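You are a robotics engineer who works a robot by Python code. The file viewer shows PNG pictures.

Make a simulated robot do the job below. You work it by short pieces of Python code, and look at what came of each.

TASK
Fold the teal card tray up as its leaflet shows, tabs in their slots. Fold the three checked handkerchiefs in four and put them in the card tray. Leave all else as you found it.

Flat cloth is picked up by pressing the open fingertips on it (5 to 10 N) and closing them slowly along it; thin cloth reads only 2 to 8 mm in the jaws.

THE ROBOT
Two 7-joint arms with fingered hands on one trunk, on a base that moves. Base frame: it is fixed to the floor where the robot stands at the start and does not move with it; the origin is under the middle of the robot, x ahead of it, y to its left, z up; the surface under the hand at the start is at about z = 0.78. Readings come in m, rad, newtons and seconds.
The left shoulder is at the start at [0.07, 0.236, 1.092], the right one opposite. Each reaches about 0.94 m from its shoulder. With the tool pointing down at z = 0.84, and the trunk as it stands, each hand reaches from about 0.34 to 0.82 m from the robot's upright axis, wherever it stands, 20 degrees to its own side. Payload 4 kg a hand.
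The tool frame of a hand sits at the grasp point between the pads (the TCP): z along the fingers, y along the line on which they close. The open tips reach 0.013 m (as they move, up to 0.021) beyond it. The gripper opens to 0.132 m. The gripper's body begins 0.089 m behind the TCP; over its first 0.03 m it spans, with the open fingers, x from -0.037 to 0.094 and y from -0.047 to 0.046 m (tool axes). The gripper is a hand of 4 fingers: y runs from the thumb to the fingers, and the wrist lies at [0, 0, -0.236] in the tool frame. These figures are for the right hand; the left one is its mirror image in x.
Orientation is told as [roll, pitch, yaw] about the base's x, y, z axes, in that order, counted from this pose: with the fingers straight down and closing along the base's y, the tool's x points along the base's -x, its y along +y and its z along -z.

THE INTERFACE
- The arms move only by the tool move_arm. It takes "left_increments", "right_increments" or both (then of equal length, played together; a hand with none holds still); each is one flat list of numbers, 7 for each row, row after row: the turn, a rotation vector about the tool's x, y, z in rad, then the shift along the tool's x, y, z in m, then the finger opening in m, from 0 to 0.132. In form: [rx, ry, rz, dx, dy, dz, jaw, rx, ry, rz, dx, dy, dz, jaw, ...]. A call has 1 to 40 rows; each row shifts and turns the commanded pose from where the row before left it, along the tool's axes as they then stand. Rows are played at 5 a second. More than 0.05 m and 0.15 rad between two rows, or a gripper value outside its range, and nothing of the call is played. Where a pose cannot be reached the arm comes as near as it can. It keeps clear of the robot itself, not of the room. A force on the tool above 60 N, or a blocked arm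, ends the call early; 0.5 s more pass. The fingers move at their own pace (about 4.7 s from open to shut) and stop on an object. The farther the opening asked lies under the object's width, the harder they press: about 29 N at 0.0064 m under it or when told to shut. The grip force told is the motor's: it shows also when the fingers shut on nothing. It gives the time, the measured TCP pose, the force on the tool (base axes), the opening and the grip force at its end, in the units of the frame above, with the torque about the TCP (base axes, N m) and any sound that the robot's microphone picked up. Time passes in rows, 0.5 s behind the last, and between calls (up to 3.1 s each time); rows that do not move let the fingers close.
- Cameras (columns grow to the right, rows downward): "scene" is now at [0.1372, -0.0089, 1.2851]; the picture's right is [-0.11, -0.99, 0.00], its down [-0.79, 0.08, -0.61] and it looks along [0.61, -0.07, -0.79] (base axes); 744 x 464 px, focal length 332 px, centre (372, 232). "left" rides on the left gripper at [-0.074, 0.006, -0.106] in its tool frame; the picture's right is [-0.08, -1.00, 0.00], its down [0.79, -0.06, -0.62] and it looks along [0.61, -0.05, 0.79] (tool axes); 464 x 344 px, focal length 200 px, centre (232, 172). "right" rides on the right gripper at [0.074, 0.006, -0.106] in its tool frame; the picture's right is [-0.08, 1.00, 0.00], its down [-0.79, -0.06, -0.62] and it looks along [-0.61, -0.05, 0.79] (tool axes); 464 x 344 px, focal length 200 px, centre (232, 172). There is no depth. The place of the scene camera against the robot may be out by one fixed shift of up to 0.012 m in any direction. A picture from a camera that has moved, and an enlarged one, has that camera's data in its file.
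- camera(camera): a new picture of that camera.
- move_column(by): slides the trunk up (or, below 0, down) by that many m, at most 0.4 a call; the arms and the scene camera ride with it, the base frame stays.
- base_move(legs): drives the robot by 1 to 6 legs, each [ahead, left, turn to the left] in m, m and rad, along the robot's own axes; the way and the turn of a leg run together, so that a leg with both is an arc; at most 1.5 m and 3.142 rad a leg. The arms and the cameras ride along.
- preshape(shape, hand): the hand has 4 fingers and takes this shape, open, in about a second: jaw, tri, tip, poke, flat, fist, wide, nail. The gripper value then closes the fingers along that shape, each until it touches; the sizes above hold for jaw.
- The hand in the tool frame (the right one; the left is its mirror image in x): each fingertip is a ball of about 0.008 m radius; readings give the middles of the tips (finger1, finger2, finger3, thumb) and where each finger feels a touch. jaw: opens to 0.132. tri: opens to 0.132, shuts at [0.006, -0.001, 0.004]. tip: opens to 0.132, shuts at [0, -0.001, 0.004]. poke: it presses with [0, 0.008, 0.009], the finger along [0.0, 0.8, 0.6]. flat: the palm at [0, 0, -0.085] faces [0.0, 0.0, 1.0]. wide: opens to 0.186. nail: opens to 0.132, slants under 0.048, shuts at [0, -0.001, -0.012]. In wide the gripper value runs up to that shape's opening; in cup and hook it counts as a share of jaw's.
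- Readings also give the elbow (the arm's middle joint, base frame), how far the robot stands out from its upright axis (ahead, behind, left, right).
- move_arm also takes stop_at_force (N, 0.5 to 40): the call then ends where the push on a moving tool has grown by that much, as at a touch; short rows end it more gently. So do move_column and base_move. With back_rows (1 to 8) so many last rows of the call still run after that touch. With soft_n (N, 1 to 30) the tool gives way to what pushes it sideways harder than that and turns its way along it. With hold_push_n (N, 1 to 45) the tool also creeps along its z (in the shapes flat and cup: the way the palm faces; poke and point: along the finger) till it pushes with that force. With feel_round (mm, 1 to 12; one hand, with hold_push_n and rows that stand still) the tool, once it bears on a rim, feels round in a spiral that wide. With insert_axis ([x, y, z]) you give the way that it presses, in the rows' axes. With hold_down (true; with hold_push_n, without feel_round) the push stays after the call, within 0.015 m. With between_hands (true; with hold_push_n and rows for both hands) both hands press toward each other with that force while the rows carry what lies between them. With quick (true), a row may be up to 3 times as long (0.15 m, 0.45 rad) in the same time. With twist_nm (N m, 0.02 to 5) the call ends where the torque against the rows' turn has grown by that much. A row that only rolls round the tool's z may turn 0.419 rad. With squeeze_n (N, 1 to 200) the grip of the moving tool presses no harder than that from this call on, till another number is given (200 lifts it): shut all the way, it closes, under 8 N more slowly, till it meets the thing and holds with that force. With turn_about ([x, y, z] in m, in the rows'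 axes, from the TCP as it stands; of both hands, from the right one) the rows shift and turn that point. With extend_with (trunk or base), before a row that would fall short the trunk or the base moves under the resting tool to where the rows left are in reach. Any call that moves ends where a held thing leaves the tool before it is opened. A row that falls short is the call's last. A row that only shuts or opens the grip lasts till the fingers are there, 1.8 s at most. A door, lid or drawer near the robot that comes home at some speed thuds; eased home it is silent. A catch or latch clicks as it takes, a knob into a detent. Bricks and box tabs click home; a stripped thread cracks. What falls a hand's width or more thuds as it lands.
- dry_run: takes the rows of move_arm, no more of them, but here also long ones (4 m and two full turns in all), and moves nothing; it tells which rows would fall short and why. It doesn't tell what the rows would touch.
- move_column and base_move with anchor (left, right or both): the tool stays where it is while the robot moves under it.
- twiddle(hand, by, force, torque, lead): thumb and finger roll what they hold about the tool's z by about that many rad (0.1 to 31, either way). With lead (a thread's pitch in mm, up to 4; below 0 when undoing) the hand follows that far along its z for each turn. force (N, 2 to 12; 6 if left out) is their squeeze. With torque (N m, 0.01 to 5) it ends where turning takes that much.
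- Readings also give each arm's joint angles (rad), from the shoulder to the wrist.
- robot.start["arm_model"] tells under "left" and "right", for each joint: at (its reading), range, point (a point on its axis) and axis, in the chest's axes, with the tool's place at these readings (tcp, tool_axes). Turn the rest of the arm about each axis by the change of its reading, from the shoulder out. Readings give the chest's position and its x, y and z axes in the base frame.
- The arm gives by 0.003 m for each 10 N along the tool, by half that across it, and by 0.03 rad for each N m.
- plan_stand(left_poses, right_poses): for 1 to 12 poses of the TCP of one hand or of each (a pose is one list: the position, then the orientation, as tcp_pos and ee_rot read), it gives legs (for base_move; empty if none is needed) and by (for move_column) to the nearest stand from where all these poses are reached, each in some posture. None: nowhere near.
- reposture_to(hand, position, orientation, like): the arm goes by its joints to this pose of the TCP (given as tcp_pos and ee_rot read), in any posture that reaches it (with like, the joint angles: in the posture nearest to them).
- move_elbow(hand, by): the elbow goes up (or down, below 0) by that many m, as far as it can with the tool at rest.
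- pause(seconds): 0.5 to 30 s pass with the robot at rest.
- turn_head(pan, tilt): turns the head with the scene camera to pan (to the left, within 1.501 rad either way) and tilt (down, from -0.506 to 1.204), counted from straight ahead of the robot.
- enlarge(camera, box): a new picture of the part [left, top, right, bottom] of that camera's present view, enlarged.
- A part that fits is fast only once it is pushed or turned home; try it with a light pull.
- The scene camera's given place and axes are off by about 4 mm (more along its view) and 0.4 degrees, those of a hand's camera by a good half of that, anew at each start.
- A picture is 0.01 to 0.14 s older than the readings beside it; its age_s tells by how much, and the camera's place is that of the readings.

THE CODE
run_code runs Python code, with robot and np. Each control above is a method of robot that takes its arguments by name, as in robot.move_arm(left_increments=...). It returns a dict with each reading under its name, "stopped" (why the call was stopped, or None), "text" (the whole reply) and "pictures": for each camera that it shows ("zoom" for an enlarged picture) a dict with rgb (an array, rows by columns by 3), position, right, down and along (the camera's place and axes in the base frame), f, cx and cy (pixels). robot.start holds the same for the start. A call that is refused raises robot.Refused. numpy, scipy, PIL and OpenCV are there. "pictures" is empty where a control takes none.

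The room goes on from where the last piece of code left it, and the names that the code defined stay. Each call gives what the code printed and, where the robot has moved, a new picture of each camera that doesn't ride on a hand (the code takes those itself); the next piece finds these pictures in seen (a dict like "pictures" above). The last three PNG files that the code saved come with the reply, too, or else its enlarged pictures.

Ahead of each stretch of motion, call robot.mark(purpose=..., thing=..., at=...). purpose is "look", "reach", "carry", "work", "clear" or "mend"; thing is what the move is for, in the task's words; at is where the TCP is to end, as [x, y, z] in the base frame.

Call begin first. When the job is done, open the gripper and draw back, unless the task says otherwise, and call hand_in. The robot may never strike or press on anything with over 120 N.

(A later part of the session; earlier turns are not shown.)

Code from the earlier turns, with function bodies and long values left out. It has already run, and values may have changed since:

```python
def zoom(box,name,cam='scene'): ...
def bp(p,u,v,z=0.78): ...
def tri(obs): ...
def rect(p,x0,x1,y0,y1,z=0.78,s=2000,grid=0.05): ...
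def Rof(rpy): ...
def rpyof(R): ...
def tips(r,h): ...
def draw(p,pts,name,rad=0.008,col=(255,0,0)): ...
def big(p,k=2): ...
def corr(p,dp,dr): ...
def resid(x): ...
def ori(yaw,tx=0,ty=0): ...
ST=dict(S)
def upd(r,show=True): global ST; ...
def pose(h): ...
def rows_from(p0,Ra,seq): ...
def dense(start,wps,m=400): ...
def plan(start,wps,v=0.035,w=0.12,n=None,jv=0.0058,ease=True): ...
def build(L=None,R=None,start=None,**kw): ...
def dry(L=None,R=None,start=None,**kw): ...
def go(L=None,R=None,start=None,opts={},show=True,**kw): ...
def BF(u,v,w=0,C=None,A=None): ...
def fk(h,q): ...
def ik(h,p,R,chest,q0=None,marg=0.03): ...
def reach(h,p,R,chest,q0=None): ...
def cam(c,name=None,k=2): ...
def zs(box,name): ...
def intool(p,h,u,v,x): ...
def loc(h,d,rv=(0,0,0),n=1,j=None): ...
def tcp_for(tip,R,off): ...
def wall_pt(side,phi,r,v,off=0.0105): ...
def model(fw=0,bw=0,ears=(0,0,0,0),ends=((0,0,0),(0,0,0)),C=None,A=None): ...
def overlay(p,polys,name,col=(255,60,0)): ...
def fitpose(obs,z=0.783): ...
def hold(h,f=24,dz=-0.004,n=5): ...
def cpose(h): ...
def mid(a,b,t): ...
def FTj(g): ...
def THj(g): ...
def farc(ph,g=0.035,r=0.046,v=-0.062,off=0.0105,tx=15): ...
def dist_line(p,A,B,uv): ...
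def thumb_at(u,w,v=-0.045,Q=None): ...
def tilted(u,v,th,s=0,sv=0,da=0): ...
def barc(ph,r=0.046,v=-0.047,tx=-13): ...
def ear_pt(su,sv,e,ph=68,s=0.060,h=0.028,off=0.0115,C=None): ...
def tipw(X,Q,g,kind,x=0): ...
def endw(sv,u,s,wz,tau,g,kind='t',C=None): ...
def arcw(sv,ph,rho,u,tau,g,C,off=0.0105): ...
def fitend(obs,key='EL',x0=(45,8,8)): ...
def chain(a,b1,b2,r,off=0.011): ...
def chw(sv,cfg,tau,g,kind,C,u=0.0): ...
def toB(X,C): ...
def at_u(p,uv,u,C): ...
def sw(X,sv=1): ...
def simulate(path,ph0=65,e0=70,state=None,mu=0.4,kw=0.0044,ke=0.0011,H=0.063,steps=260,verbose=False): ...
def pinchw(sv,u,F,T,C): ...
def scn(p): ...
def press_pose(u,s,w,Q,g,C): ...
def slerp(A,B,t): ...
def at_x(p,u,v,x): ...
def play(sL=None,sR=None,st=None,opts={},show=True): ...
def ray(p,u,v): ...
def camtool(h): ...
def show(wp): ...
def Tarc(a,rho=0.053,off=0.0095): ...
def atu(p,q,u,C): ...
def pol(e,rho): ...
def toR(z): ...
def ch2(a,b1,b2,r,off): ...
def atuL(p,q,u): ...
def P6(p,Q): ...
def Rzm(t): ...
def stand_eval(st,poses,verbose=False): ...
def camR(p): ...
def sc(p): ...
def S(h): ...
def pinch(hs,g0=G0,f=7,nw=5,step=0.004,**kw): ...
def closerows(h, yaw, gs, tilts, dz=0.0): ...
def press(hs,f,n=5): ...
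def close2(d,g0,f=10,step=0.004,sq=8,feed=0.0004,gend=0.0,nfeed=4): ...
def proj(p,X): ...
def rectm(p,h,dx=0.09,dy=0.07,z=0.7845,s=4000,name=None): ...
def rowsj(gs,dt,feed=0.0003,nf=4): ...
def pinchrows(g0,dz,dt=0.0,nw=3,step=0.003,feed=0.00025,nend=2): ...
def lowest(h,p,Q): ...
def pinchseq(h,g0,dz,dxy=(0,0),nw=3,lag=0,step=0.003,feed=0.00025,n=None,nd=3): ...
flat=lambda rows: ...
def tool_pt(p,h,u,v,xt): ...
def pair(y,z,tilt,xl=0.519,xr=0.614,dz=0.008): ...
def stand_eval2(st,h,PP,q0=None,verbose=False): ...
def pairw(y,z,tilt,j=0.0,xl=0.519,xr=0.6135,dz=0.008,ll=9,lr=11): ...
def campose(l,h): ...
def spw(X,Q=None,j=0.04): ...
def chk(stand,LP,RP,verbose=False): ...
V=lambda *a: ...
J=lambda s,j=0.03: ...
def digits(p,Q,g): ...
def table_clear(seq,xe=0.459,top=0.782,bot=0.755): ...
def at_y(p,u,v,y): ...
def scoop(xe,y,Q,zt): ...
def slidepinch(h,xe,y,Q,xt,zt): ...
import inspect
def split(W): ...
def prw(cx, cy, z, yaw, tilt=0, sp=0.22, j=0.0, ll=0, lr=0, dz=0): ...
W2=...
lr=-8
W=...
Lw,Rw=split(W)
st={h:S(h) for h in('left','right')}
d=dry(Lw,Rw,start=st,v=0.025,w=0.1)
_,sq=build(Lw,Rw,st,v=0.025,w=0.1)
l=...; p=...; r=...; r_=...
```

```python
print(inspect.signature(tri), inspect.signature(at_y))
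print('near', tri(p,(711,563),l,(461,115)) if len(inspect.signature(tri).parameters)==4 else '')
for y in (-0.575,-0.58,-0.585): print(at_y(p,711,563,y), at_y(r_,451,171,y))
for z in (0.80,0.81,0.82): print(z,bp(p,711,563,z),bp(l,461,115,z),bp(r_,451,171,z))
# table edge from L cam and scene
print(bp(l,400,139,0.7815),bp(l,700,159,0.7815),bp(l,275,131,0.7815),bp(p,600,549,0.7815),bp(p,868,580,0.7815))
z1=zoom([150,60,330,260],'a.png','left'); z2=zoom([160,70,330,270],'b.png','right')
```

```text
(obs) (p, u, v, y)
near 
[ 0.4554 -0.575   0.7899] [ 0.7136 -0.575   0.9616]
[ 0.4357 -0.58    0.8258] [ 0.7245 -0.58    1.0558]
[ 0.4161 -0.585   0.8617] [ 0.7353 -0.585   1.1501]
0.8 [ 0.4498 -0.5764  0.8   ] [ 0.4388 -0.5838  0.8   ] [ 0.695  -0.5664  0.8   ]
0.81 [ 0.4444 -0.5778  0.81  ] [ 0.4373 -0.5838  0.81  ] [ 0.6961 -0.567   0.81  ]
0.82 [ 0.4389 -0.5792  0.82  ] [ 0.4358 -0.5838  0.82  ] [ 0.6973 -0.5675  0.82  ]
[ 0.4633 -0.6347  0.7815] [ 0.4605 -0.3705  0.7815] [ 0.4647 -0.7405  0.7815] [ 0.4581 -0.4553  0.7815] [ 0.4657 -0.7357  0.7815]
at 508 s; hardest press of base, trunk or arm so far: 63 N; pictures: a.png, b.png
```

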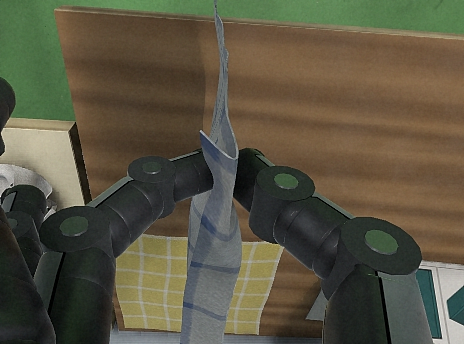

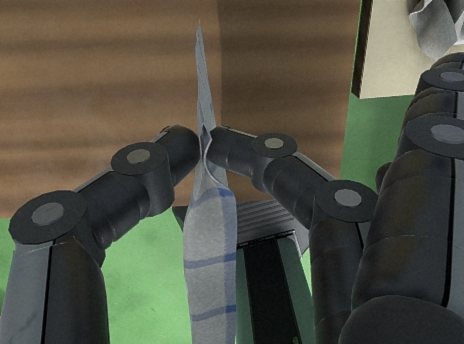

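```python
y0=-0.578; cx=0.573
W=[prw(cx,y0,1.025,180,0,lr=lr),prw(cx,y0-0.02,1.003,180,0,lr=lr),prw(cx,y0-0.065,0.962,180,0,lr=lr),prw(cx,y0-0.125,0.903,180,0,lr=lr),prw(cx,y0-0.135,0.888,180,-3,lr=lr),prw(cx,y0-0.12,0.882,180,-6,lr=lr),prw(cx,y0-0.08,0.866,180,-11,lr=lr),prw(cx,y0-0.048,0.835,180,-15,lr=lr)]
Lw,Rw=split(W); st={h:S(h) for h in('left','right')}
d=dry(Lw,Rw,start=st,v=0.014,w=0.08)
if 'every row' in d['text']:
    robot.mark(purpose='work',thing='white checked handkerchief: first fold',at=[0.463,-0.626,0.835])
    r=go(Lw,Rw,start=st,v=0.014,w=0.08)
    p=cam('scene','a.png'); l=cam('left','b.png'); r_=cam('right','c.png')
```

```text
26 rows: every row is in reach
left fingertips at the last pose, as now bent (base frame): [[0.44, -0.702, 0.852], [0.463, -0.631, 0.833], [0.486, -0.702, 0.851], [0.463, -0.617, 0.829]]
right fingertips at the last pose, as now bent (base frame): [[0.704, -0.709, 0.86], [0.684, -0.632, 0.834], [0.659, -0.704, 0.848], [0.684, -0.616, 0.83]]
t=513.3 stop=None
 l p=[ 0.4623 -0.6261  0.8343] rpy=[  15.1   -0.2 -179.9] F=[0.4, -0.3, 0.5] gap=0.0042 gf=8.1
 r p=[ 0.6831 -0.6265  0.8353] rpy=[  15.2    8.3 -178.9] F=[-0.4, 0.1, -0.5] gap=0.0079 gf=8.2
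  | left joints allow a turn about the tool's z of: [4.538, -1.92]
  | right joints allow a turn about the tool's z of: [5.236, -1.047]
  | hardest press of base, trunk or arm so far: 63 N
  | stops so far: 1
at 513 s; hardest press of base, trunk or arm so far: 63 N; pictures: scene, a.png, b.png, c.png
```

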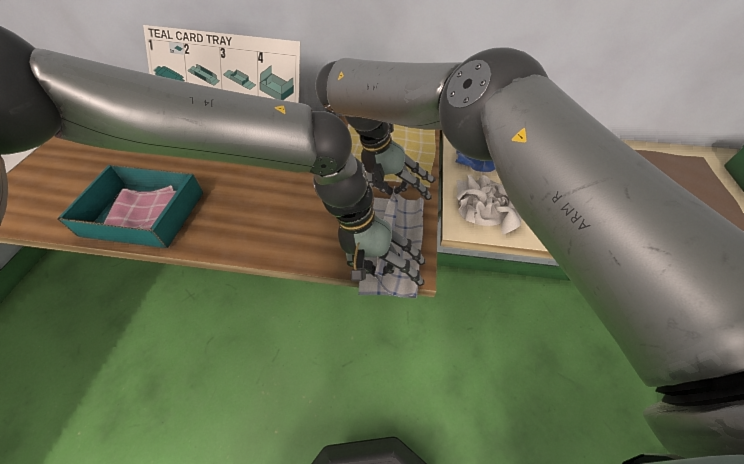

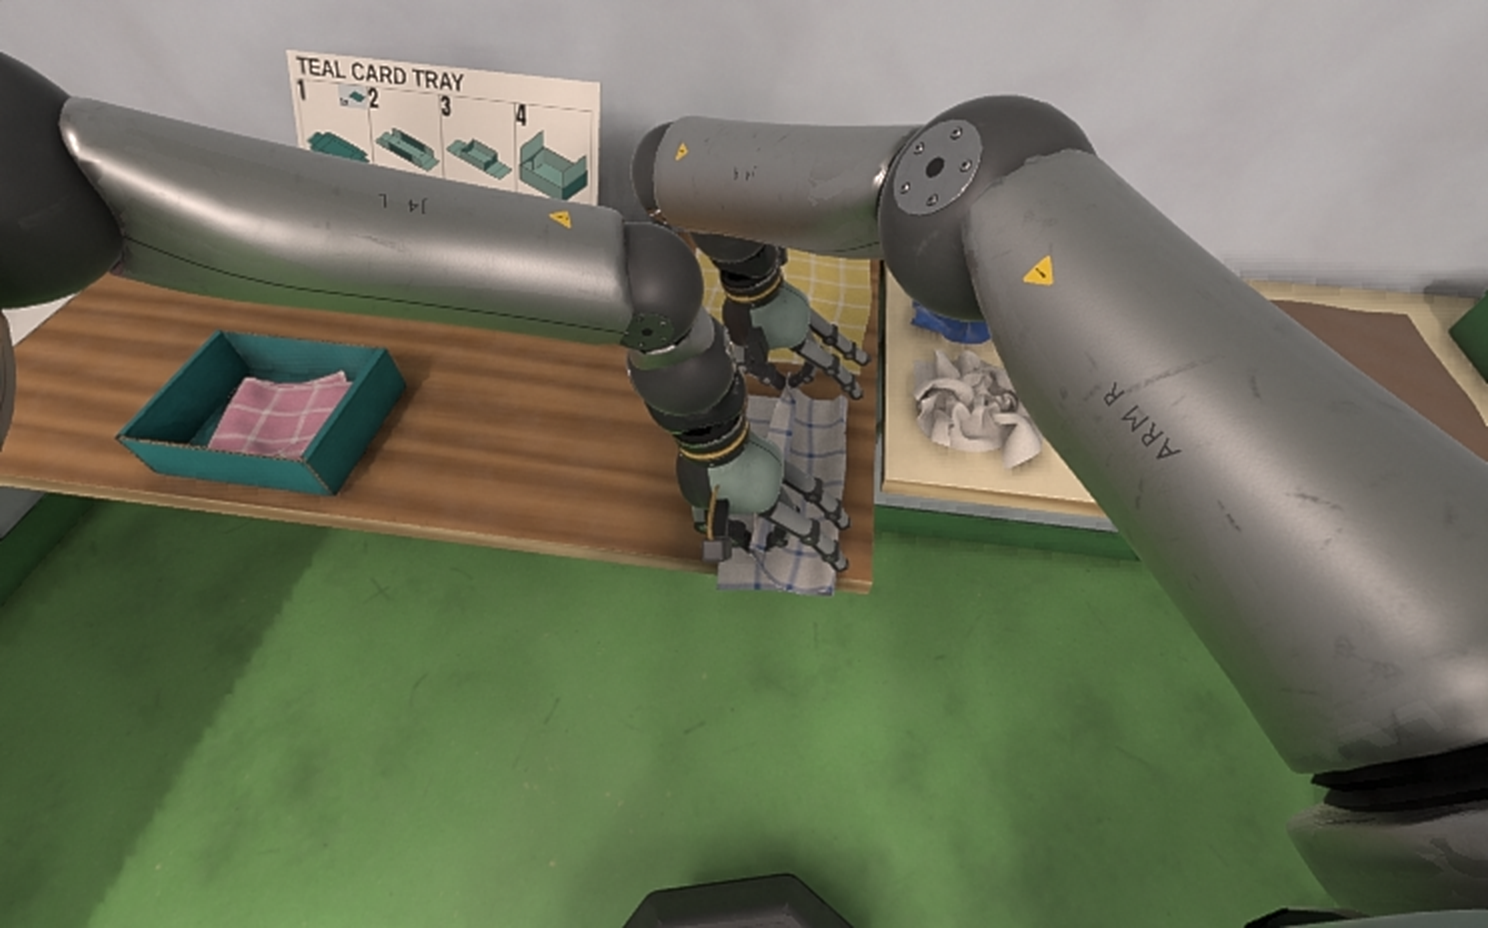

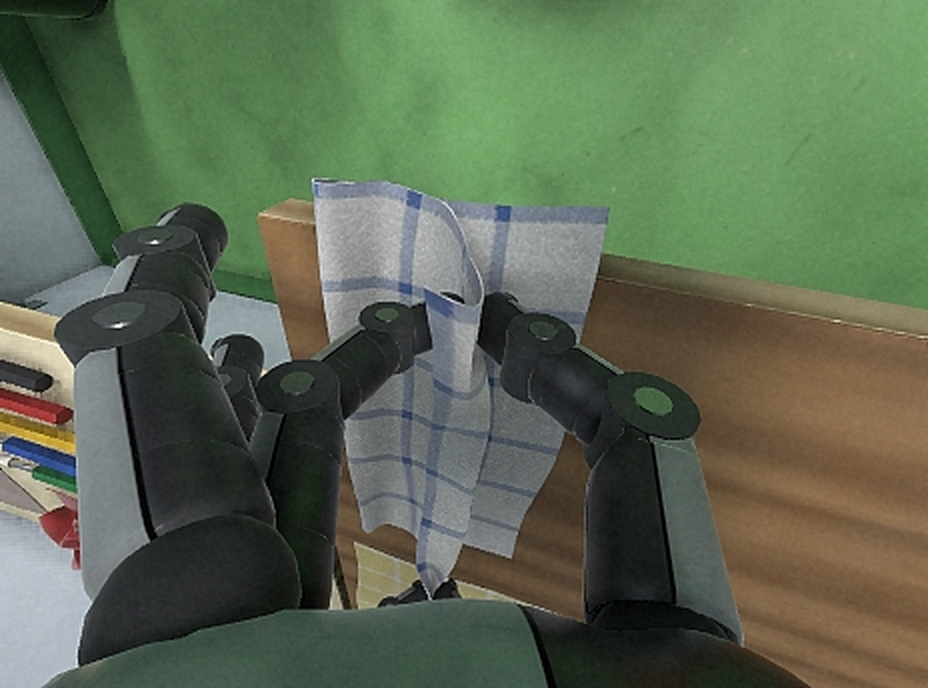

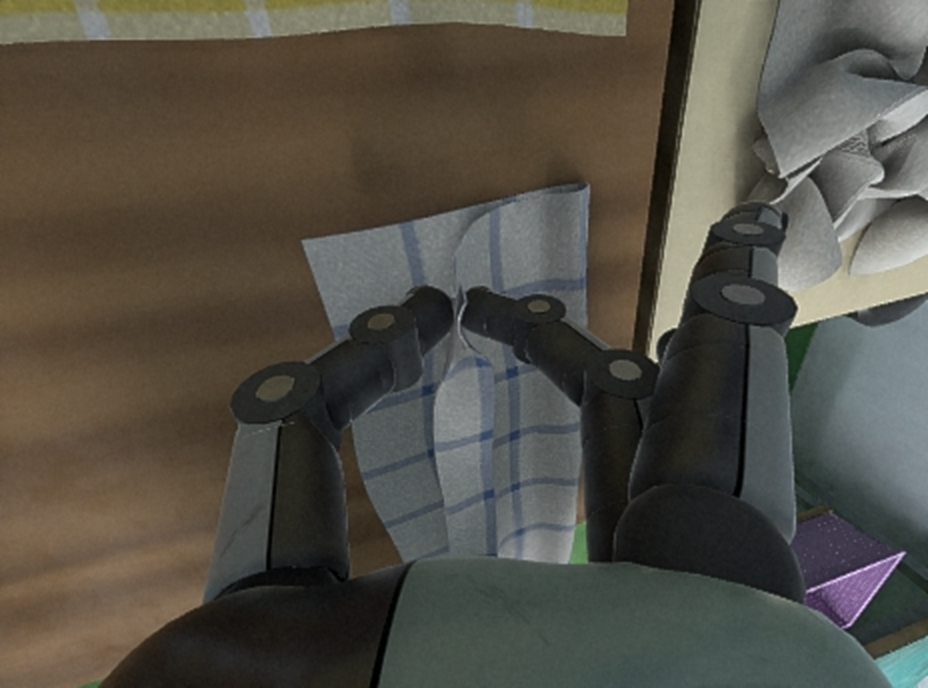

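```python
z=0.784
print('L tail near',bp(l,609,207,z),'fold near',bp(l,313,180,0.787),'tail far',bp(l,513,558,z),'fold far',bp(l,362,530,0.787))
print('R tail far',bp(r_,302,240,z),'fold far',bp(r_,589,185,0.787))
print('scene tail near',bp(p,718,589,z),'fold near',bp(p,833,595,0.787),'fold far',bp(p,848,398,.787))
print('edge L',bp(l,700,267,0.7815),bp(l,290,200,0.7815),bp(l,700,287,0.7815),bp(l,260,216,0.7815))
print('L corner tip',[tool_pt(l,'left',426,289,xt) for xt in(-0.015,-0.02,-0.025)])
z1=zoom([170,80,330,230],'a.png','left'); z2=zoom([170,80,330,230],'b.png','right')
```

```text
L tail near [ 0.4348 -0.5887  0.784 ] fold near [ 0.4423 -0.7064  0.787 ] tail far [ 0.7065 -0.5814  0.784 ] fold far [ 0.7317 -0.7085  0.787 ]
R tail far [ 0.7051 -0.5773  0.784 ] fold far [ 0.7101 -0.6962  0.787 ]
scene tail near [ 0.431  -0.5865  0.784 ] fold near [ 0.4409 -0.7012  0.787 ] fold far [ 0.7135 -0.6999  0.787 ]
edge L [ 0.4519 -0.55    0.7815] [ 0.4549 -0.7232  0.7815] [ 0.4598 -0.5467  0.7815] [ 0.4653 -0.7412  0.7815]
L corner tip [array([-0.015 ,  0.0132, -0.0064]), array([-0.02  ,  0.0127, -0.0148]), array([-0.025 ,  0.0122, -0.0232])]
at 513 s; hardest press of base, trunk or arm so far: 63 N; pictures: a.png, b.png
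```

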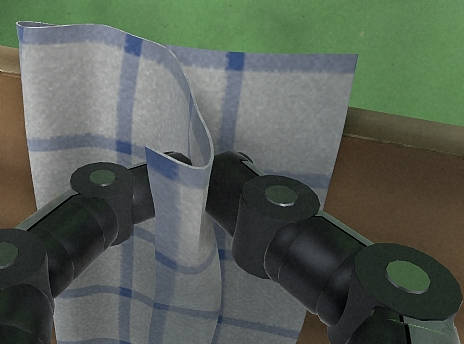

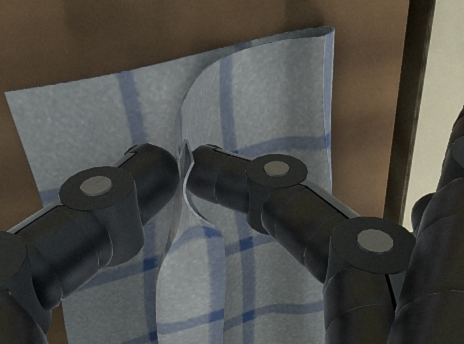

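```python
print(bp(l,503,207,z),bp(l,413,193,0.792),bp(r_,406,222,z),bp(r_,493,210,0.79))
z1=zoom([195,125,275,205],'a.png','right'); z2=zs([365,170,435,230],'b.png'); z3=zs([350,255,430,305],'c.png')
```

```text
[ 0.4412 -0.627   0.784 ] [ 0.439  -0.6607  0.792 ] [ 0.7058 -0.6178  0.784 ] [ 0.7066 -0.6525  0.79  ]
at 513 s; hardest press of base, trunk or arm so far: 63 N; pictures: a.png, b.png, c.png
```

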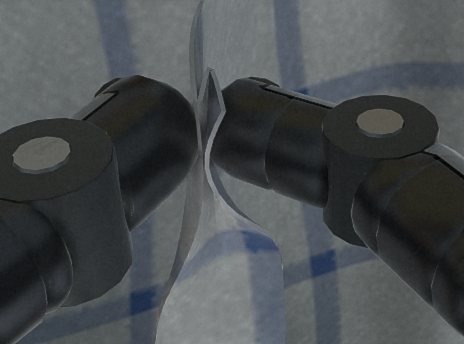

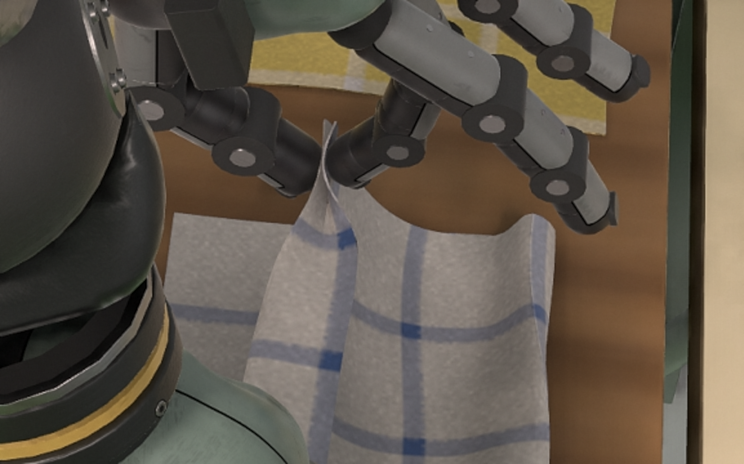

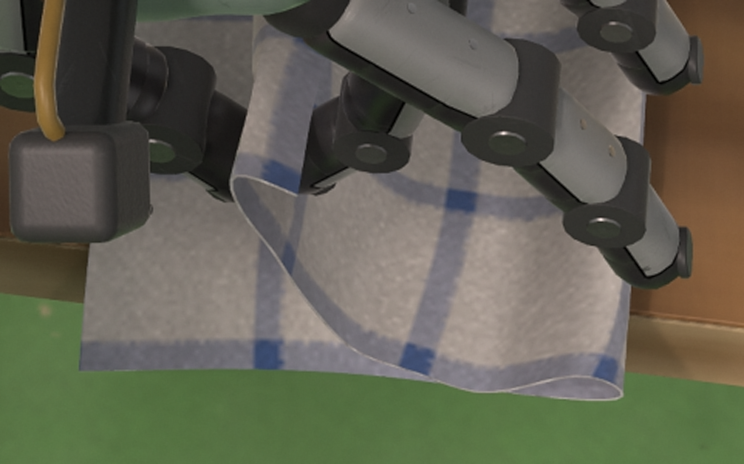

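```python
def prw2(y,z,t,j,dy=0.003):
    a,b=prw(cx,y,z,180,t,lr=lr,j=j); a[0][1]-=dy; b[0][1]+=dy; return a,b
W=[prw2(-0.616,0.82,-20,0),prw2(-0.609,0.808,-22,0),prw2(-0.600,0.809,-17,0.016),prw2(-0.583,0.809,-9,0.04)]
Lw,Rw=split(W); st={h:S(h) for h in('left','right')}
d=dry(Lw,Rw,start=st,v=0.008,w=0.06)
_,sq=build(Lw,Rw,st,v=0.008,w=0.06)
print(table_clear(sq['left'],xe=0.3,top=0.785),table_clear(sq['right'],xe=0.3,top=0.785))
W3=W+[prw2(-0.565,0.813,-8,0.04),prw2(-0.56,0.86,-5,0.04)]
_=dry(*split(W3),start=st,v=0.008,w=0.06)
```

```text
14 rows: right hand would fall short: row 3, 4, 5, 6 (row 3: joint 3 at its end (1 is at the shoulder); short by 0.007 m and 0.035 rad; another posture of the arm reaches the last pose; with extend_with the robot looks for a place from which the rows are in reach)
left fingertips at the last pose, as now bent (base frame): [[0.441, -0.663, 0.819], [0.464, -0.591, 0.807], [0.487, -0.663, 0.818], [0.464, -0.576, 0.805]]
right fingertips at the last pose, as now bent (base frame): [[0.705, -0.664, 0.824], [0.684, -0.586, 0.807], [0.66, -0.658, 0.814], [0.684, -0.569, 0.805]]
[('t', (0.0044, 9)), ('f', (0.0115, 5)), ('td', (0.0157, 5)), ('fd', (0.0305, 5))] [('t', (0.0045, 10)), ('f', (0.0112, 5)), ('td', (0.0154, 5)), ('fd', (0.0301, 5))]
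22 rows: right hand would fall short: row 3, 4, 5 (row 3: joint 3 at its end (1 is at the shoulder); short by 0.008 m and 0.035 rad; another posture of the arm reaches the last pose; with extend_with the robot looks for a place from which the rows are in reach)
left fingertips at the last pose, as now bent (base frame): [[0.44, -0.641, 0.864], [0.463, -0.568, 0.858], [0.486, -0.641, 0.863], [0.463, -0.553, 0.857]]
right fingertips at the last pose, as now bent (base frame): [[0.706, -0.642, 0.869], [0.684, -0.563, 0.857], [0.661, -0.635, 0.86], [0.684, -0.546, 0.857]]
at 513 s; hardest press of base, trunk or arm so far: 63 N; pictures: scene
```

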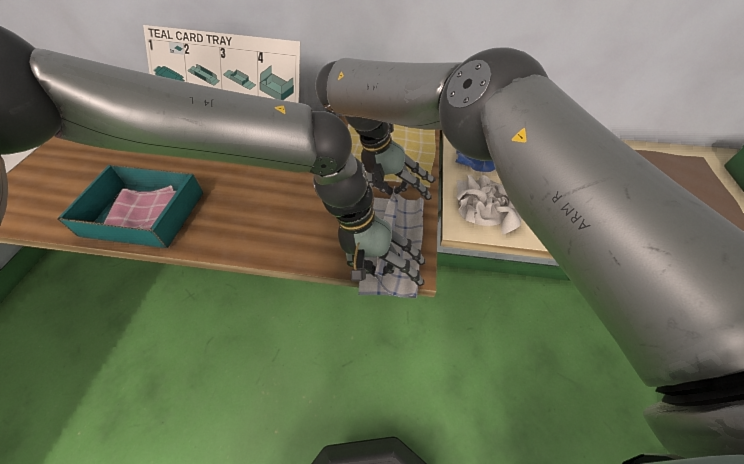

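```python
def prw2(y,z,t,j,dy=0.003,lr_=-12,tr=None):
    a,_=prw(cx,y,z,180,t,j=j); _,b=prw(cx,y,z,180,t if tr is None else tr,lr=lr_,j=j); a[0][1]-=dy; b[0][1]+=dy; return a,b
W=[prw2(-0.616,0.82,-20,0,tr=-18,lr_=-11),prw2(-0.609,0.808,-22,0,tr=-19),prw2(-0.600,0.809,-17,0.016,tr=-16),prw2(-0.583,0.809,-9,0.04)]
Lw,Rw=split(W); st={h:S(h) for h in('left','right')}
d=dry(Lw,Rw,start=st,v=0.008,w=0.06)
if 'every row' in d['text']:
    robot.mark(purpose='work',thing='white checked handkerchief: lay the top edge down and let go',at=[0.463,-0.586,0.809])
    r=go(Lw,Rw,start=st,v=0.008,w=0.06)
    z2=zs([340,170,450,310],'a.png'); l=cam('left','b.png'); r_=cam('right','c.png')
```

```text
14 rows: right hand would fall short: row 6 (row 6: joint 3 at its end (1 is at the shoulder); short by 0.006 m and 0.017 rad; another posture of the arm reaches the last pose; with extend_with the robot looks for a place from which the rows are in reach)
left fingertips at the last pose, as now bent (base frame): [[0.441, -0.663, 0.819], [0.464, -0.591, 0.807], [0.487, -0.663, 0.818], [0.464, -0.576, 0.805]]
right fingertips at the last pose, as now bent (base frame): [[0.704, -0.664, 0.826], [0.684, -0.586, 0.807], [0.66, -0.658, 0.812], [0.684, -0.569, 0.805]]
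at 513 s; hardest press of base, trunk or arm so far: 63 N; pictures: scene
```

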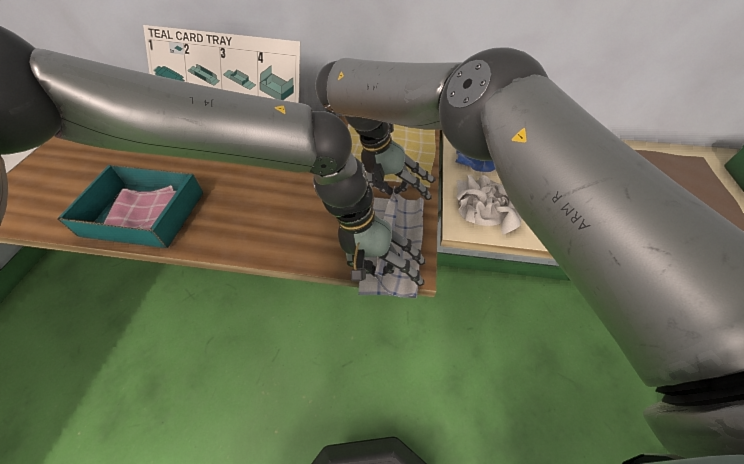

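```python
W=[prw2(-0.616,0.82,-20,0,tr=-16,lr_=-10),prw2(-0.609,0.808,-22,0,tr=-16),prw2(-0.600,0.809,-17,0.016,tr=-13),prw2(-0.583,0.809,-9,0.04,tr=-8)]
Lw,Rw=split(W); st={h:S(h) for h in('left','right')}
d=dry(Lw,Rw,start=st,v=0.008,w=0.06)
if 'every row' in d['text']:
    robot.mark(purpose='work',thing='white checked handkerchief: lay the top edge down and let go',at=[0.463,-0.586,0.809])
    r=go(Lw,Rw,start=st,v=0.008,w=0.06)
    z2=zs([340,170,450,310],'a.png'); l=cam('left','b.png'); r_=cam('right','c.png')
```

```text
14 rows: every row is in reach
left fingertips at the last pose, as now bent (base frame): [[0.441, -0.663, 0.819], [0.464, -0.591, 0.807], [0.487, -0.663, 0.818], [0.464, -0.576, 0.805]]
right fingertips at the last pose, as now bent (base frame): [[0.705, -0.664, 0.824], [0.684, -0.586, 0.807], [0.66, -0.658, 0.811], [0.684, -0.569, 0.805]]
t=516.5 stop=None
 l p=[ 0.4627 -0.5859  0.8098] rpy=[  9.1   0.  180. ] F=[0.5, -0.4, 0.4] gap=0.0378 gf=0.0
 r p=[ 0.6836 -0.5803  0.809 ] rpy=[   8.4   11.5 -179.4] F=[-0.1, 0.5, -0.5] gap=0.0372 gf=0.0
  | left joints allow a turn about the tool's z of: [4.538, -1.92]
  | right joints allow a turn about the tool's z of: [5.585, -1.222]
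  | hardest press of base, trunk or arm so far: 63 N
  | stops so far: 1
at 517 s; hardest press of base, trunk or arm so far: 63 N; pictures: scene, a.png, b.png, c.png
```

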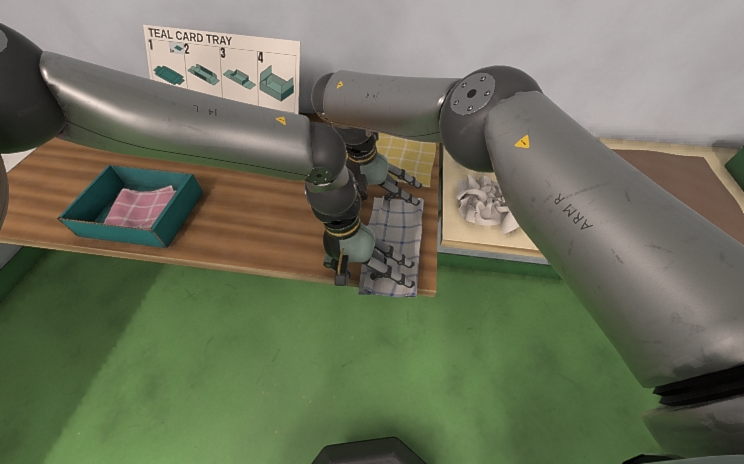

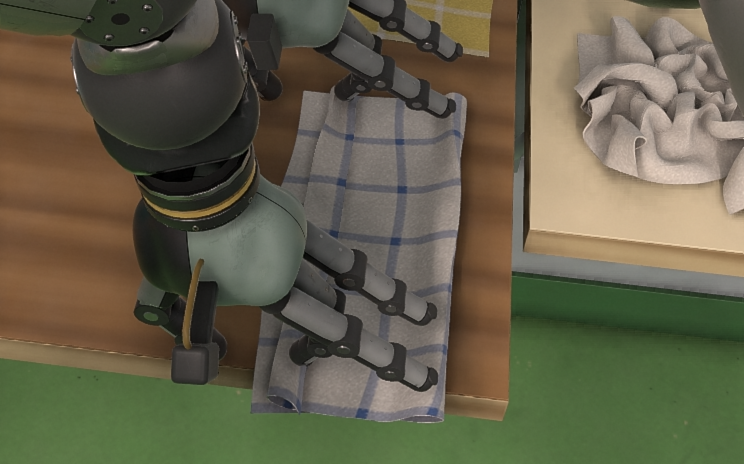

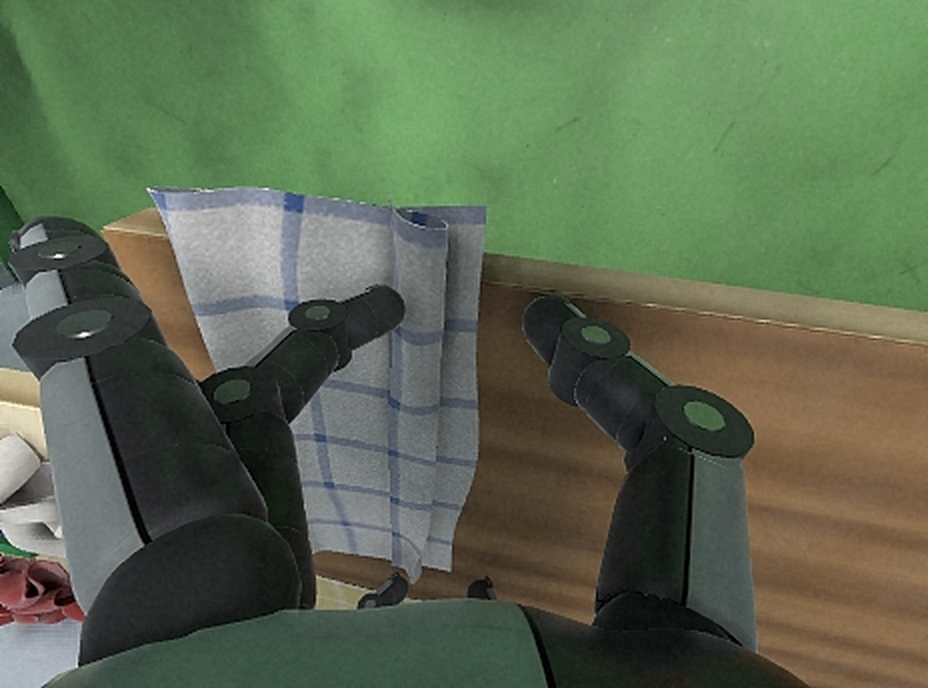

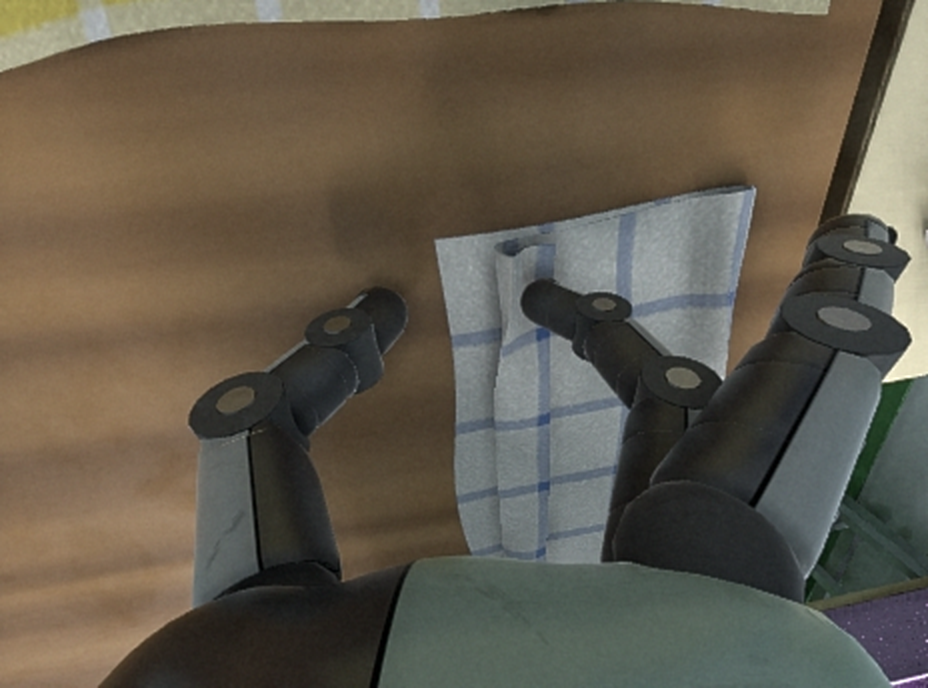

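```python
print('L edge',bp(l,392,207,0.789),bp(l,389,390,0.789),bp(l,390,440,0.789),'roll',bp(l,447,228,0.791),bp(l,439,405,0.791))
print('R edge',bp(r_,556,245,0.789),bp(r_,549,365,0.789),bp(r_,549,420,0.789),'roll',bp(r_,496,250,0.791),bp(r_,495,420,0.791))
print('tail',bp(l,486,207,.784),bp(l,477,400,.784),bp(r_,436,240,.784),bp(r_,456,420,.784))
print('fold',bp(l,148,188,.787),bp(r_,756,188,.787))
print(np.round(tips(ST,'left'),4),np.round(tips(ST,'right'),4))
print(np.round(FTj(0.04),4),np.round(THj(0.04),4),ST['left_fingertips'])
z1=zoom([160,80,280,200],'a.png','left'); z2=zoom([200,90,320,210],'b.png','right')
```

```text
L edge [ 0.4366 -0.6164  0.789 ] [ 0.5215 -0.6208  0.789 ] [ 0.5577 -0.6217  0.789 ] roll [ 0.4404 -0.5975  0.791 ] [ 0.5235 -0.5969  0.791 ]
R edge [ 0.6991 -0.6177  0.789 ] [ 0.6503 -0.6151  0.789 ] [ 0.6223 -0.6151  0.789 ] roll [ 0.7005 -0.5956  0.791 ] [ 0.6284 -0.5909  0.791 ]
tail [ 0.4344 -0.5862  0.784 ] [ 0.5235 -0.5804  0.784 ] [ 0.705  -0.5757  0.784 ] [ 0.6263 -0.5746  0.784 ]
fold [ 0.4423 -0.7068  0.787 ] [ 0.7101 -0.6927  0.787 ]
[[ 0.4399 -0.6849  0.837 ]
 [ 0.4623 -0.6142  0.8094]
 [ 0.4864 -0.6809  0.8343]
 [ 0.4632 -0.558   0.8017]] [[ 0.7011 -0.6795  0.8397]
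 [ 0.6838 -0.608   0.8078]
 [ 0.6567 -0.6791  0.8285]
 [ 0.6844 -0.5527  0.8012]]
[0.    0.028 0.005] [ 0.    -0.029  0.004] [[-0.0228, 0.1021, -0.0112], [-0.0004, 0.0279, 0.0049], [0.0237, 0.0977, -0.0091], [0.0005, -0.0288, 0.0036]]
at 517 s; hardest press of base, trunk or arm so far: 63 N; pictures: a.png, b.png
```

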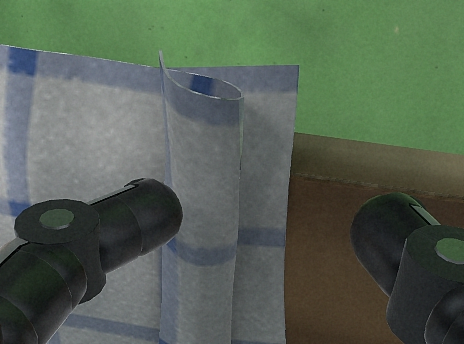

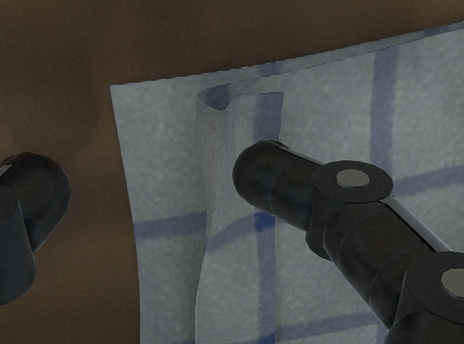

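```python
QL=ori(180,2,-2); QR=ori(180,6,-2); g=0.04
def fw(x,y,z,Q): return tipw([x,y,z],Q,g,'f')
Lw=[fw(0.474,-0.630,0.811,ori(180,1,-5)),fw(0.482,-0.635,0.801,QL),fw(0.483,-0.628,0.7965,QL),fw(0.483,-0.60,0.7965,QL),fw(0.483,-0.578,0.797,QL)]
Rw=[fw(0.677,-0.627,0.811,ori(180,9,-5)),fw(0.671,-0.632,0.8015,QR),fw(0.67,-0.625,0.797,QR),fw(0.67,-0.597,0.797,QR),fw(0.67,-0.575,0.7975,QR)]
st={h:S(h) for h in('left','right')}
d=dry(Lw,Rw,start=st,v=0.006,w=0.05)
_,sq=build(Lw,Rw,st,v=0.006,w=0.05)
print(table_clear(sq['left'],xe=0.3,top=0.782),table_clear(sq['right'],xe=0.3,top=0.782))
if 'every row' in d['text']:
    robot.mark(purpose='work',thing='white checked handkerchief: stroke the hem flat',at=[float(v) for v in Lw[-1][0]])
    r=go(Lw,Rw,start=st,v=0.006,w=0.05)
    z2=zs([340,170,450,310],'a.png'); l=cam('left','b.png'); r_=cam('right','c.png')
```

```text
18 rows: every row is in reach
left fingertips at the last pose, as now bent (base frame): [[0.46, -0.651, 0.815], [0.484, -0.578, 0.797], [0.506, -0.647, 0.813], [0.484, -0.521, 0.796]]
right fingertips at the last pose, as now bent (base frame): [[0.691, -0.649, 0.819], [0.67, -0.575, 0.797], [0.645, -0.648, 0.812], [0.67, -0.518, 0.797]]
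[('t', (0.003, 8)), ('f', (0.004, 12)), ('td', (0.0207, 13)), ('fd', (0.0209, 13))] [('t', (0.0035, 8)), ('f', (0.0045, 8)), ('td', (0.0211, 13)), ('fd', (0.0213, 12))]
t=520.6 stop=None
 l p=[ 0.4835 -0.549   0.8007] rpy=[  1.9   2.  179.8] F=[0.1, -0.4, 0.7] gap=0.0386 gf=0.0
 r p=[ 0.6697 -0.5469  0.8011] rpy=[   1.9    6.  -179.8] F=[-0.5, 0.0, -0.5] gap=0.0383 gf=0.1
  | left joints allow a turn about the tool's z of: [4.538, -1.047]
  | right joints allow a turn about the tool's z of: [0.873, -1.222]
  | hardest press of base, trunk or arm so far: 63 N
  | stops so far: 1
at 521 s; hardest press of base, trunk or arm so far: 63 N; pictures: scene, a.png, b.png, c.png
```

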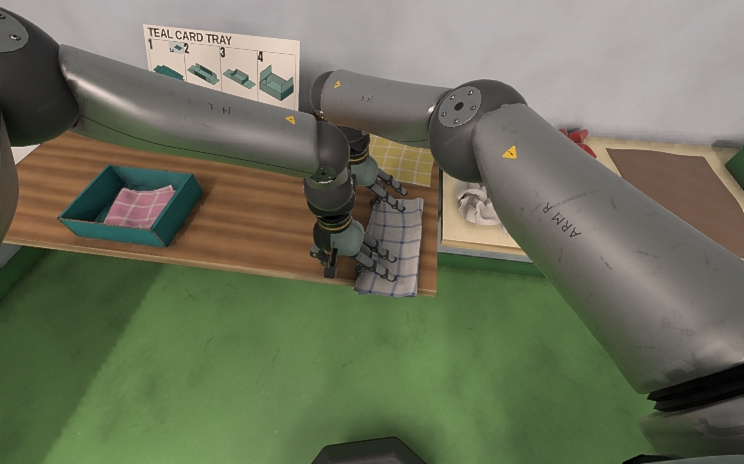

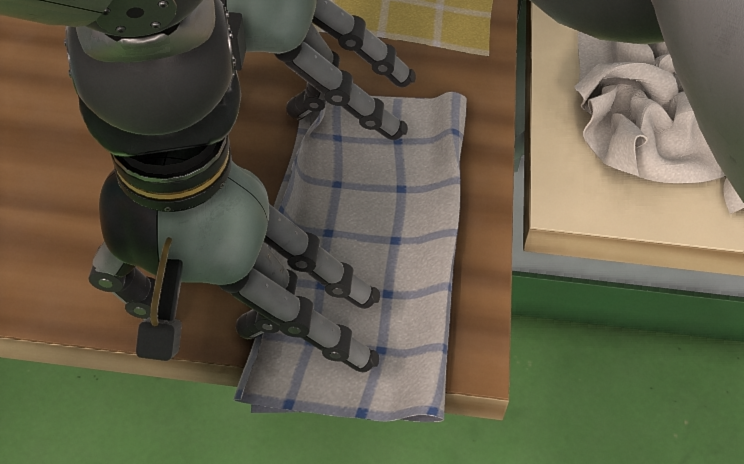

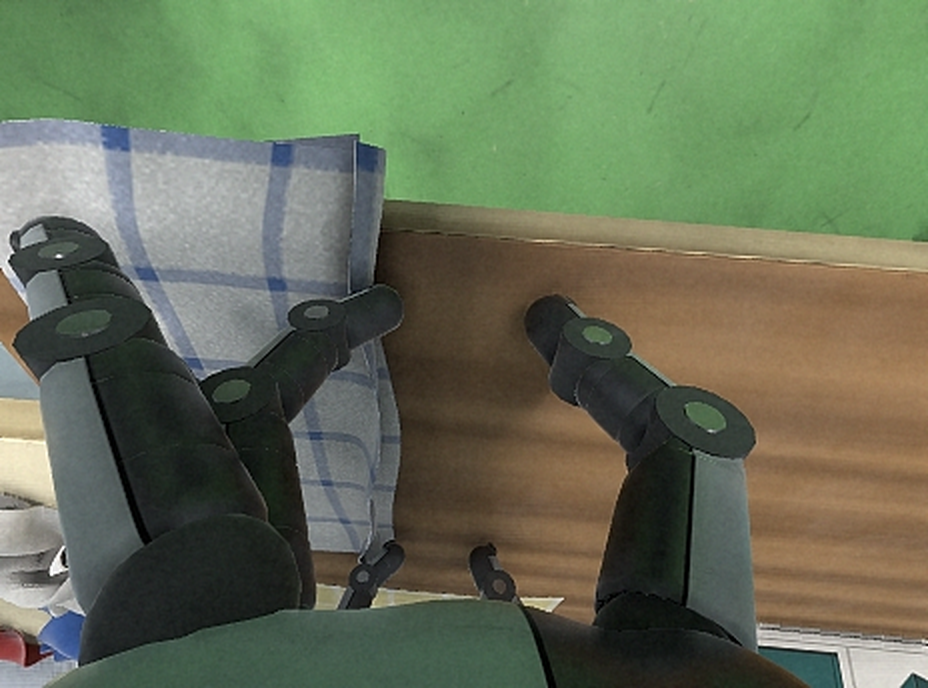

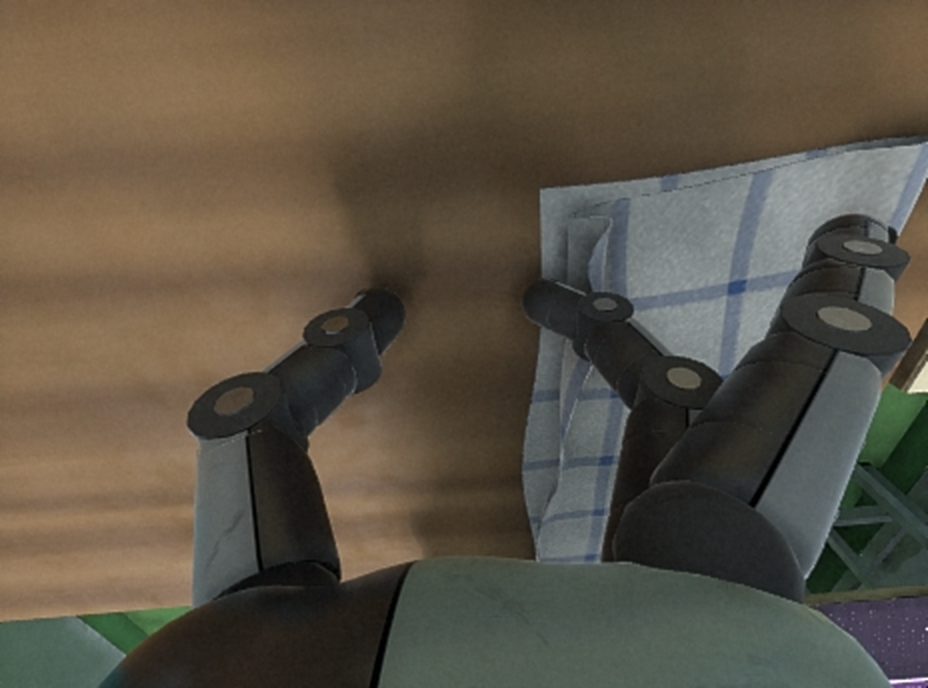

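```python
z1=zoom([230,80,390,290],'a.png','right'); z2=zoom([120,55,240,175],'b.png','left'); z3=zoom([130,160,250,290],'c.png','left')
```

```text
at 521 s; hardest press of base, trunk or arm so far: 63 N; pictures: a.png, b.png, c.png
```

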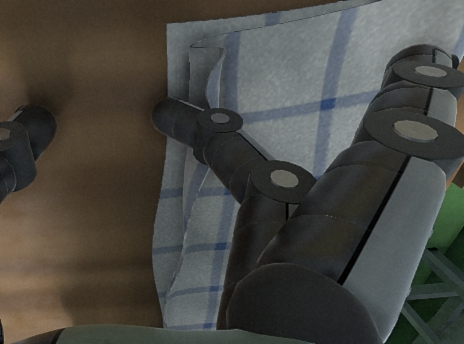

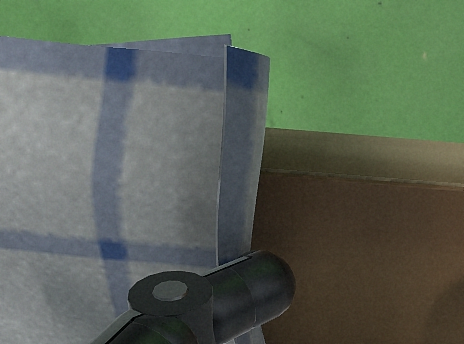

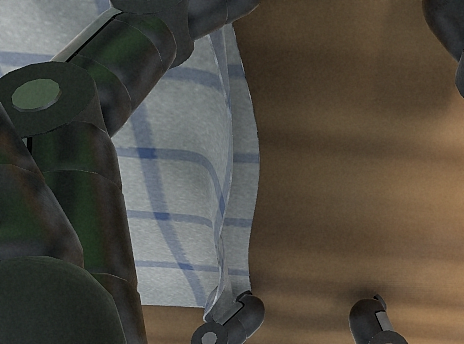

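```python
Lw=[fw(0.483,-0.565,0.7955,QL),fw(0.483,-0.553,0.7965,QL),fw(0.483,-0.547,0.812,QL),fw(0.48,-0.547,0.835,QL)]
QR2=ori(180,7,2)
Rw=[fw(0.67,-0.562,0.796,QR),fw(0.67,-0.551,0.797,QR2),fw(0.669,-0.546,0.812,QR2),fw(0.664,-0.546,0.835,QR2)]
st={h:S(h) for h in('left','right')}
d=dry(Lw,Rw,start=st,v=0.008,w=0.05)
_,sq=build(Lw,Rw,st,v=0.008,w=0.05)
print(table_clear(sq['left'],xe=0.3,top=0.782),table_clear(sq['right'],xe=0.3,top=0.782))
if 'every row' in d['text']:
    r=go(Lw,Rw,start=st,v=0.008,w=0.05)
    z2=zs([340,170,450,310],'a.png'); l=cam('left','b.png'); r_=cam('right','c.png')
```

```text
11 rows: every row is in reach
left fingertips at the last pose, as now bent (base frame): [[0.457, -0.621, 0.854], [0.48, -0.548, 0.835], [0.503, -0.617, 0.851], [0.48, -0.491, 0.834]]
right fingertips at the last pose, as now bent (base frame): [[0.684, -0.621, 0.852], [0.663, -0.546, 0.835], [0.639, -0.62, 0.845], [0.663, -0.489, 0.838]]
[('t', (0.0021, 2)), ('f', (0.003, 2)), ('td', (0.0197, 2)), ('fd', (0.0199, 2))] [('t', (0.0027, 1)), ('f', (0.0033, 2)), ('s3', (0.0168, 3)), ('fd', (0.0199, 3))]
t=523.6 stop=None
 l p=[ 0.4792 -0.5186  0.8394] rpy=[   1.8    2.  -179.8] F=[0.7, -0.3, 0.3] gap=0.0387 gf=0.1
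 r p=[ 0.6623 -0.5181  0.8415] rpy=[ -1.9   7.2 179.8] F=[0.0, 0.1, -0.7] gap=0.0383 gf=0.0
  | left joints allow a turn about the tool's z of: [4.363, -1.92]
  | right joints allow a turn about the tool's z of: [5.585, -1.396]
  | hardest press of base, trunk or arm so far: 63 N
  | stops so far: 1
at 524 s; hardest press of base, trunk or arm so far: 63 N; pictures: scene, a.png, b.png, c.png
```

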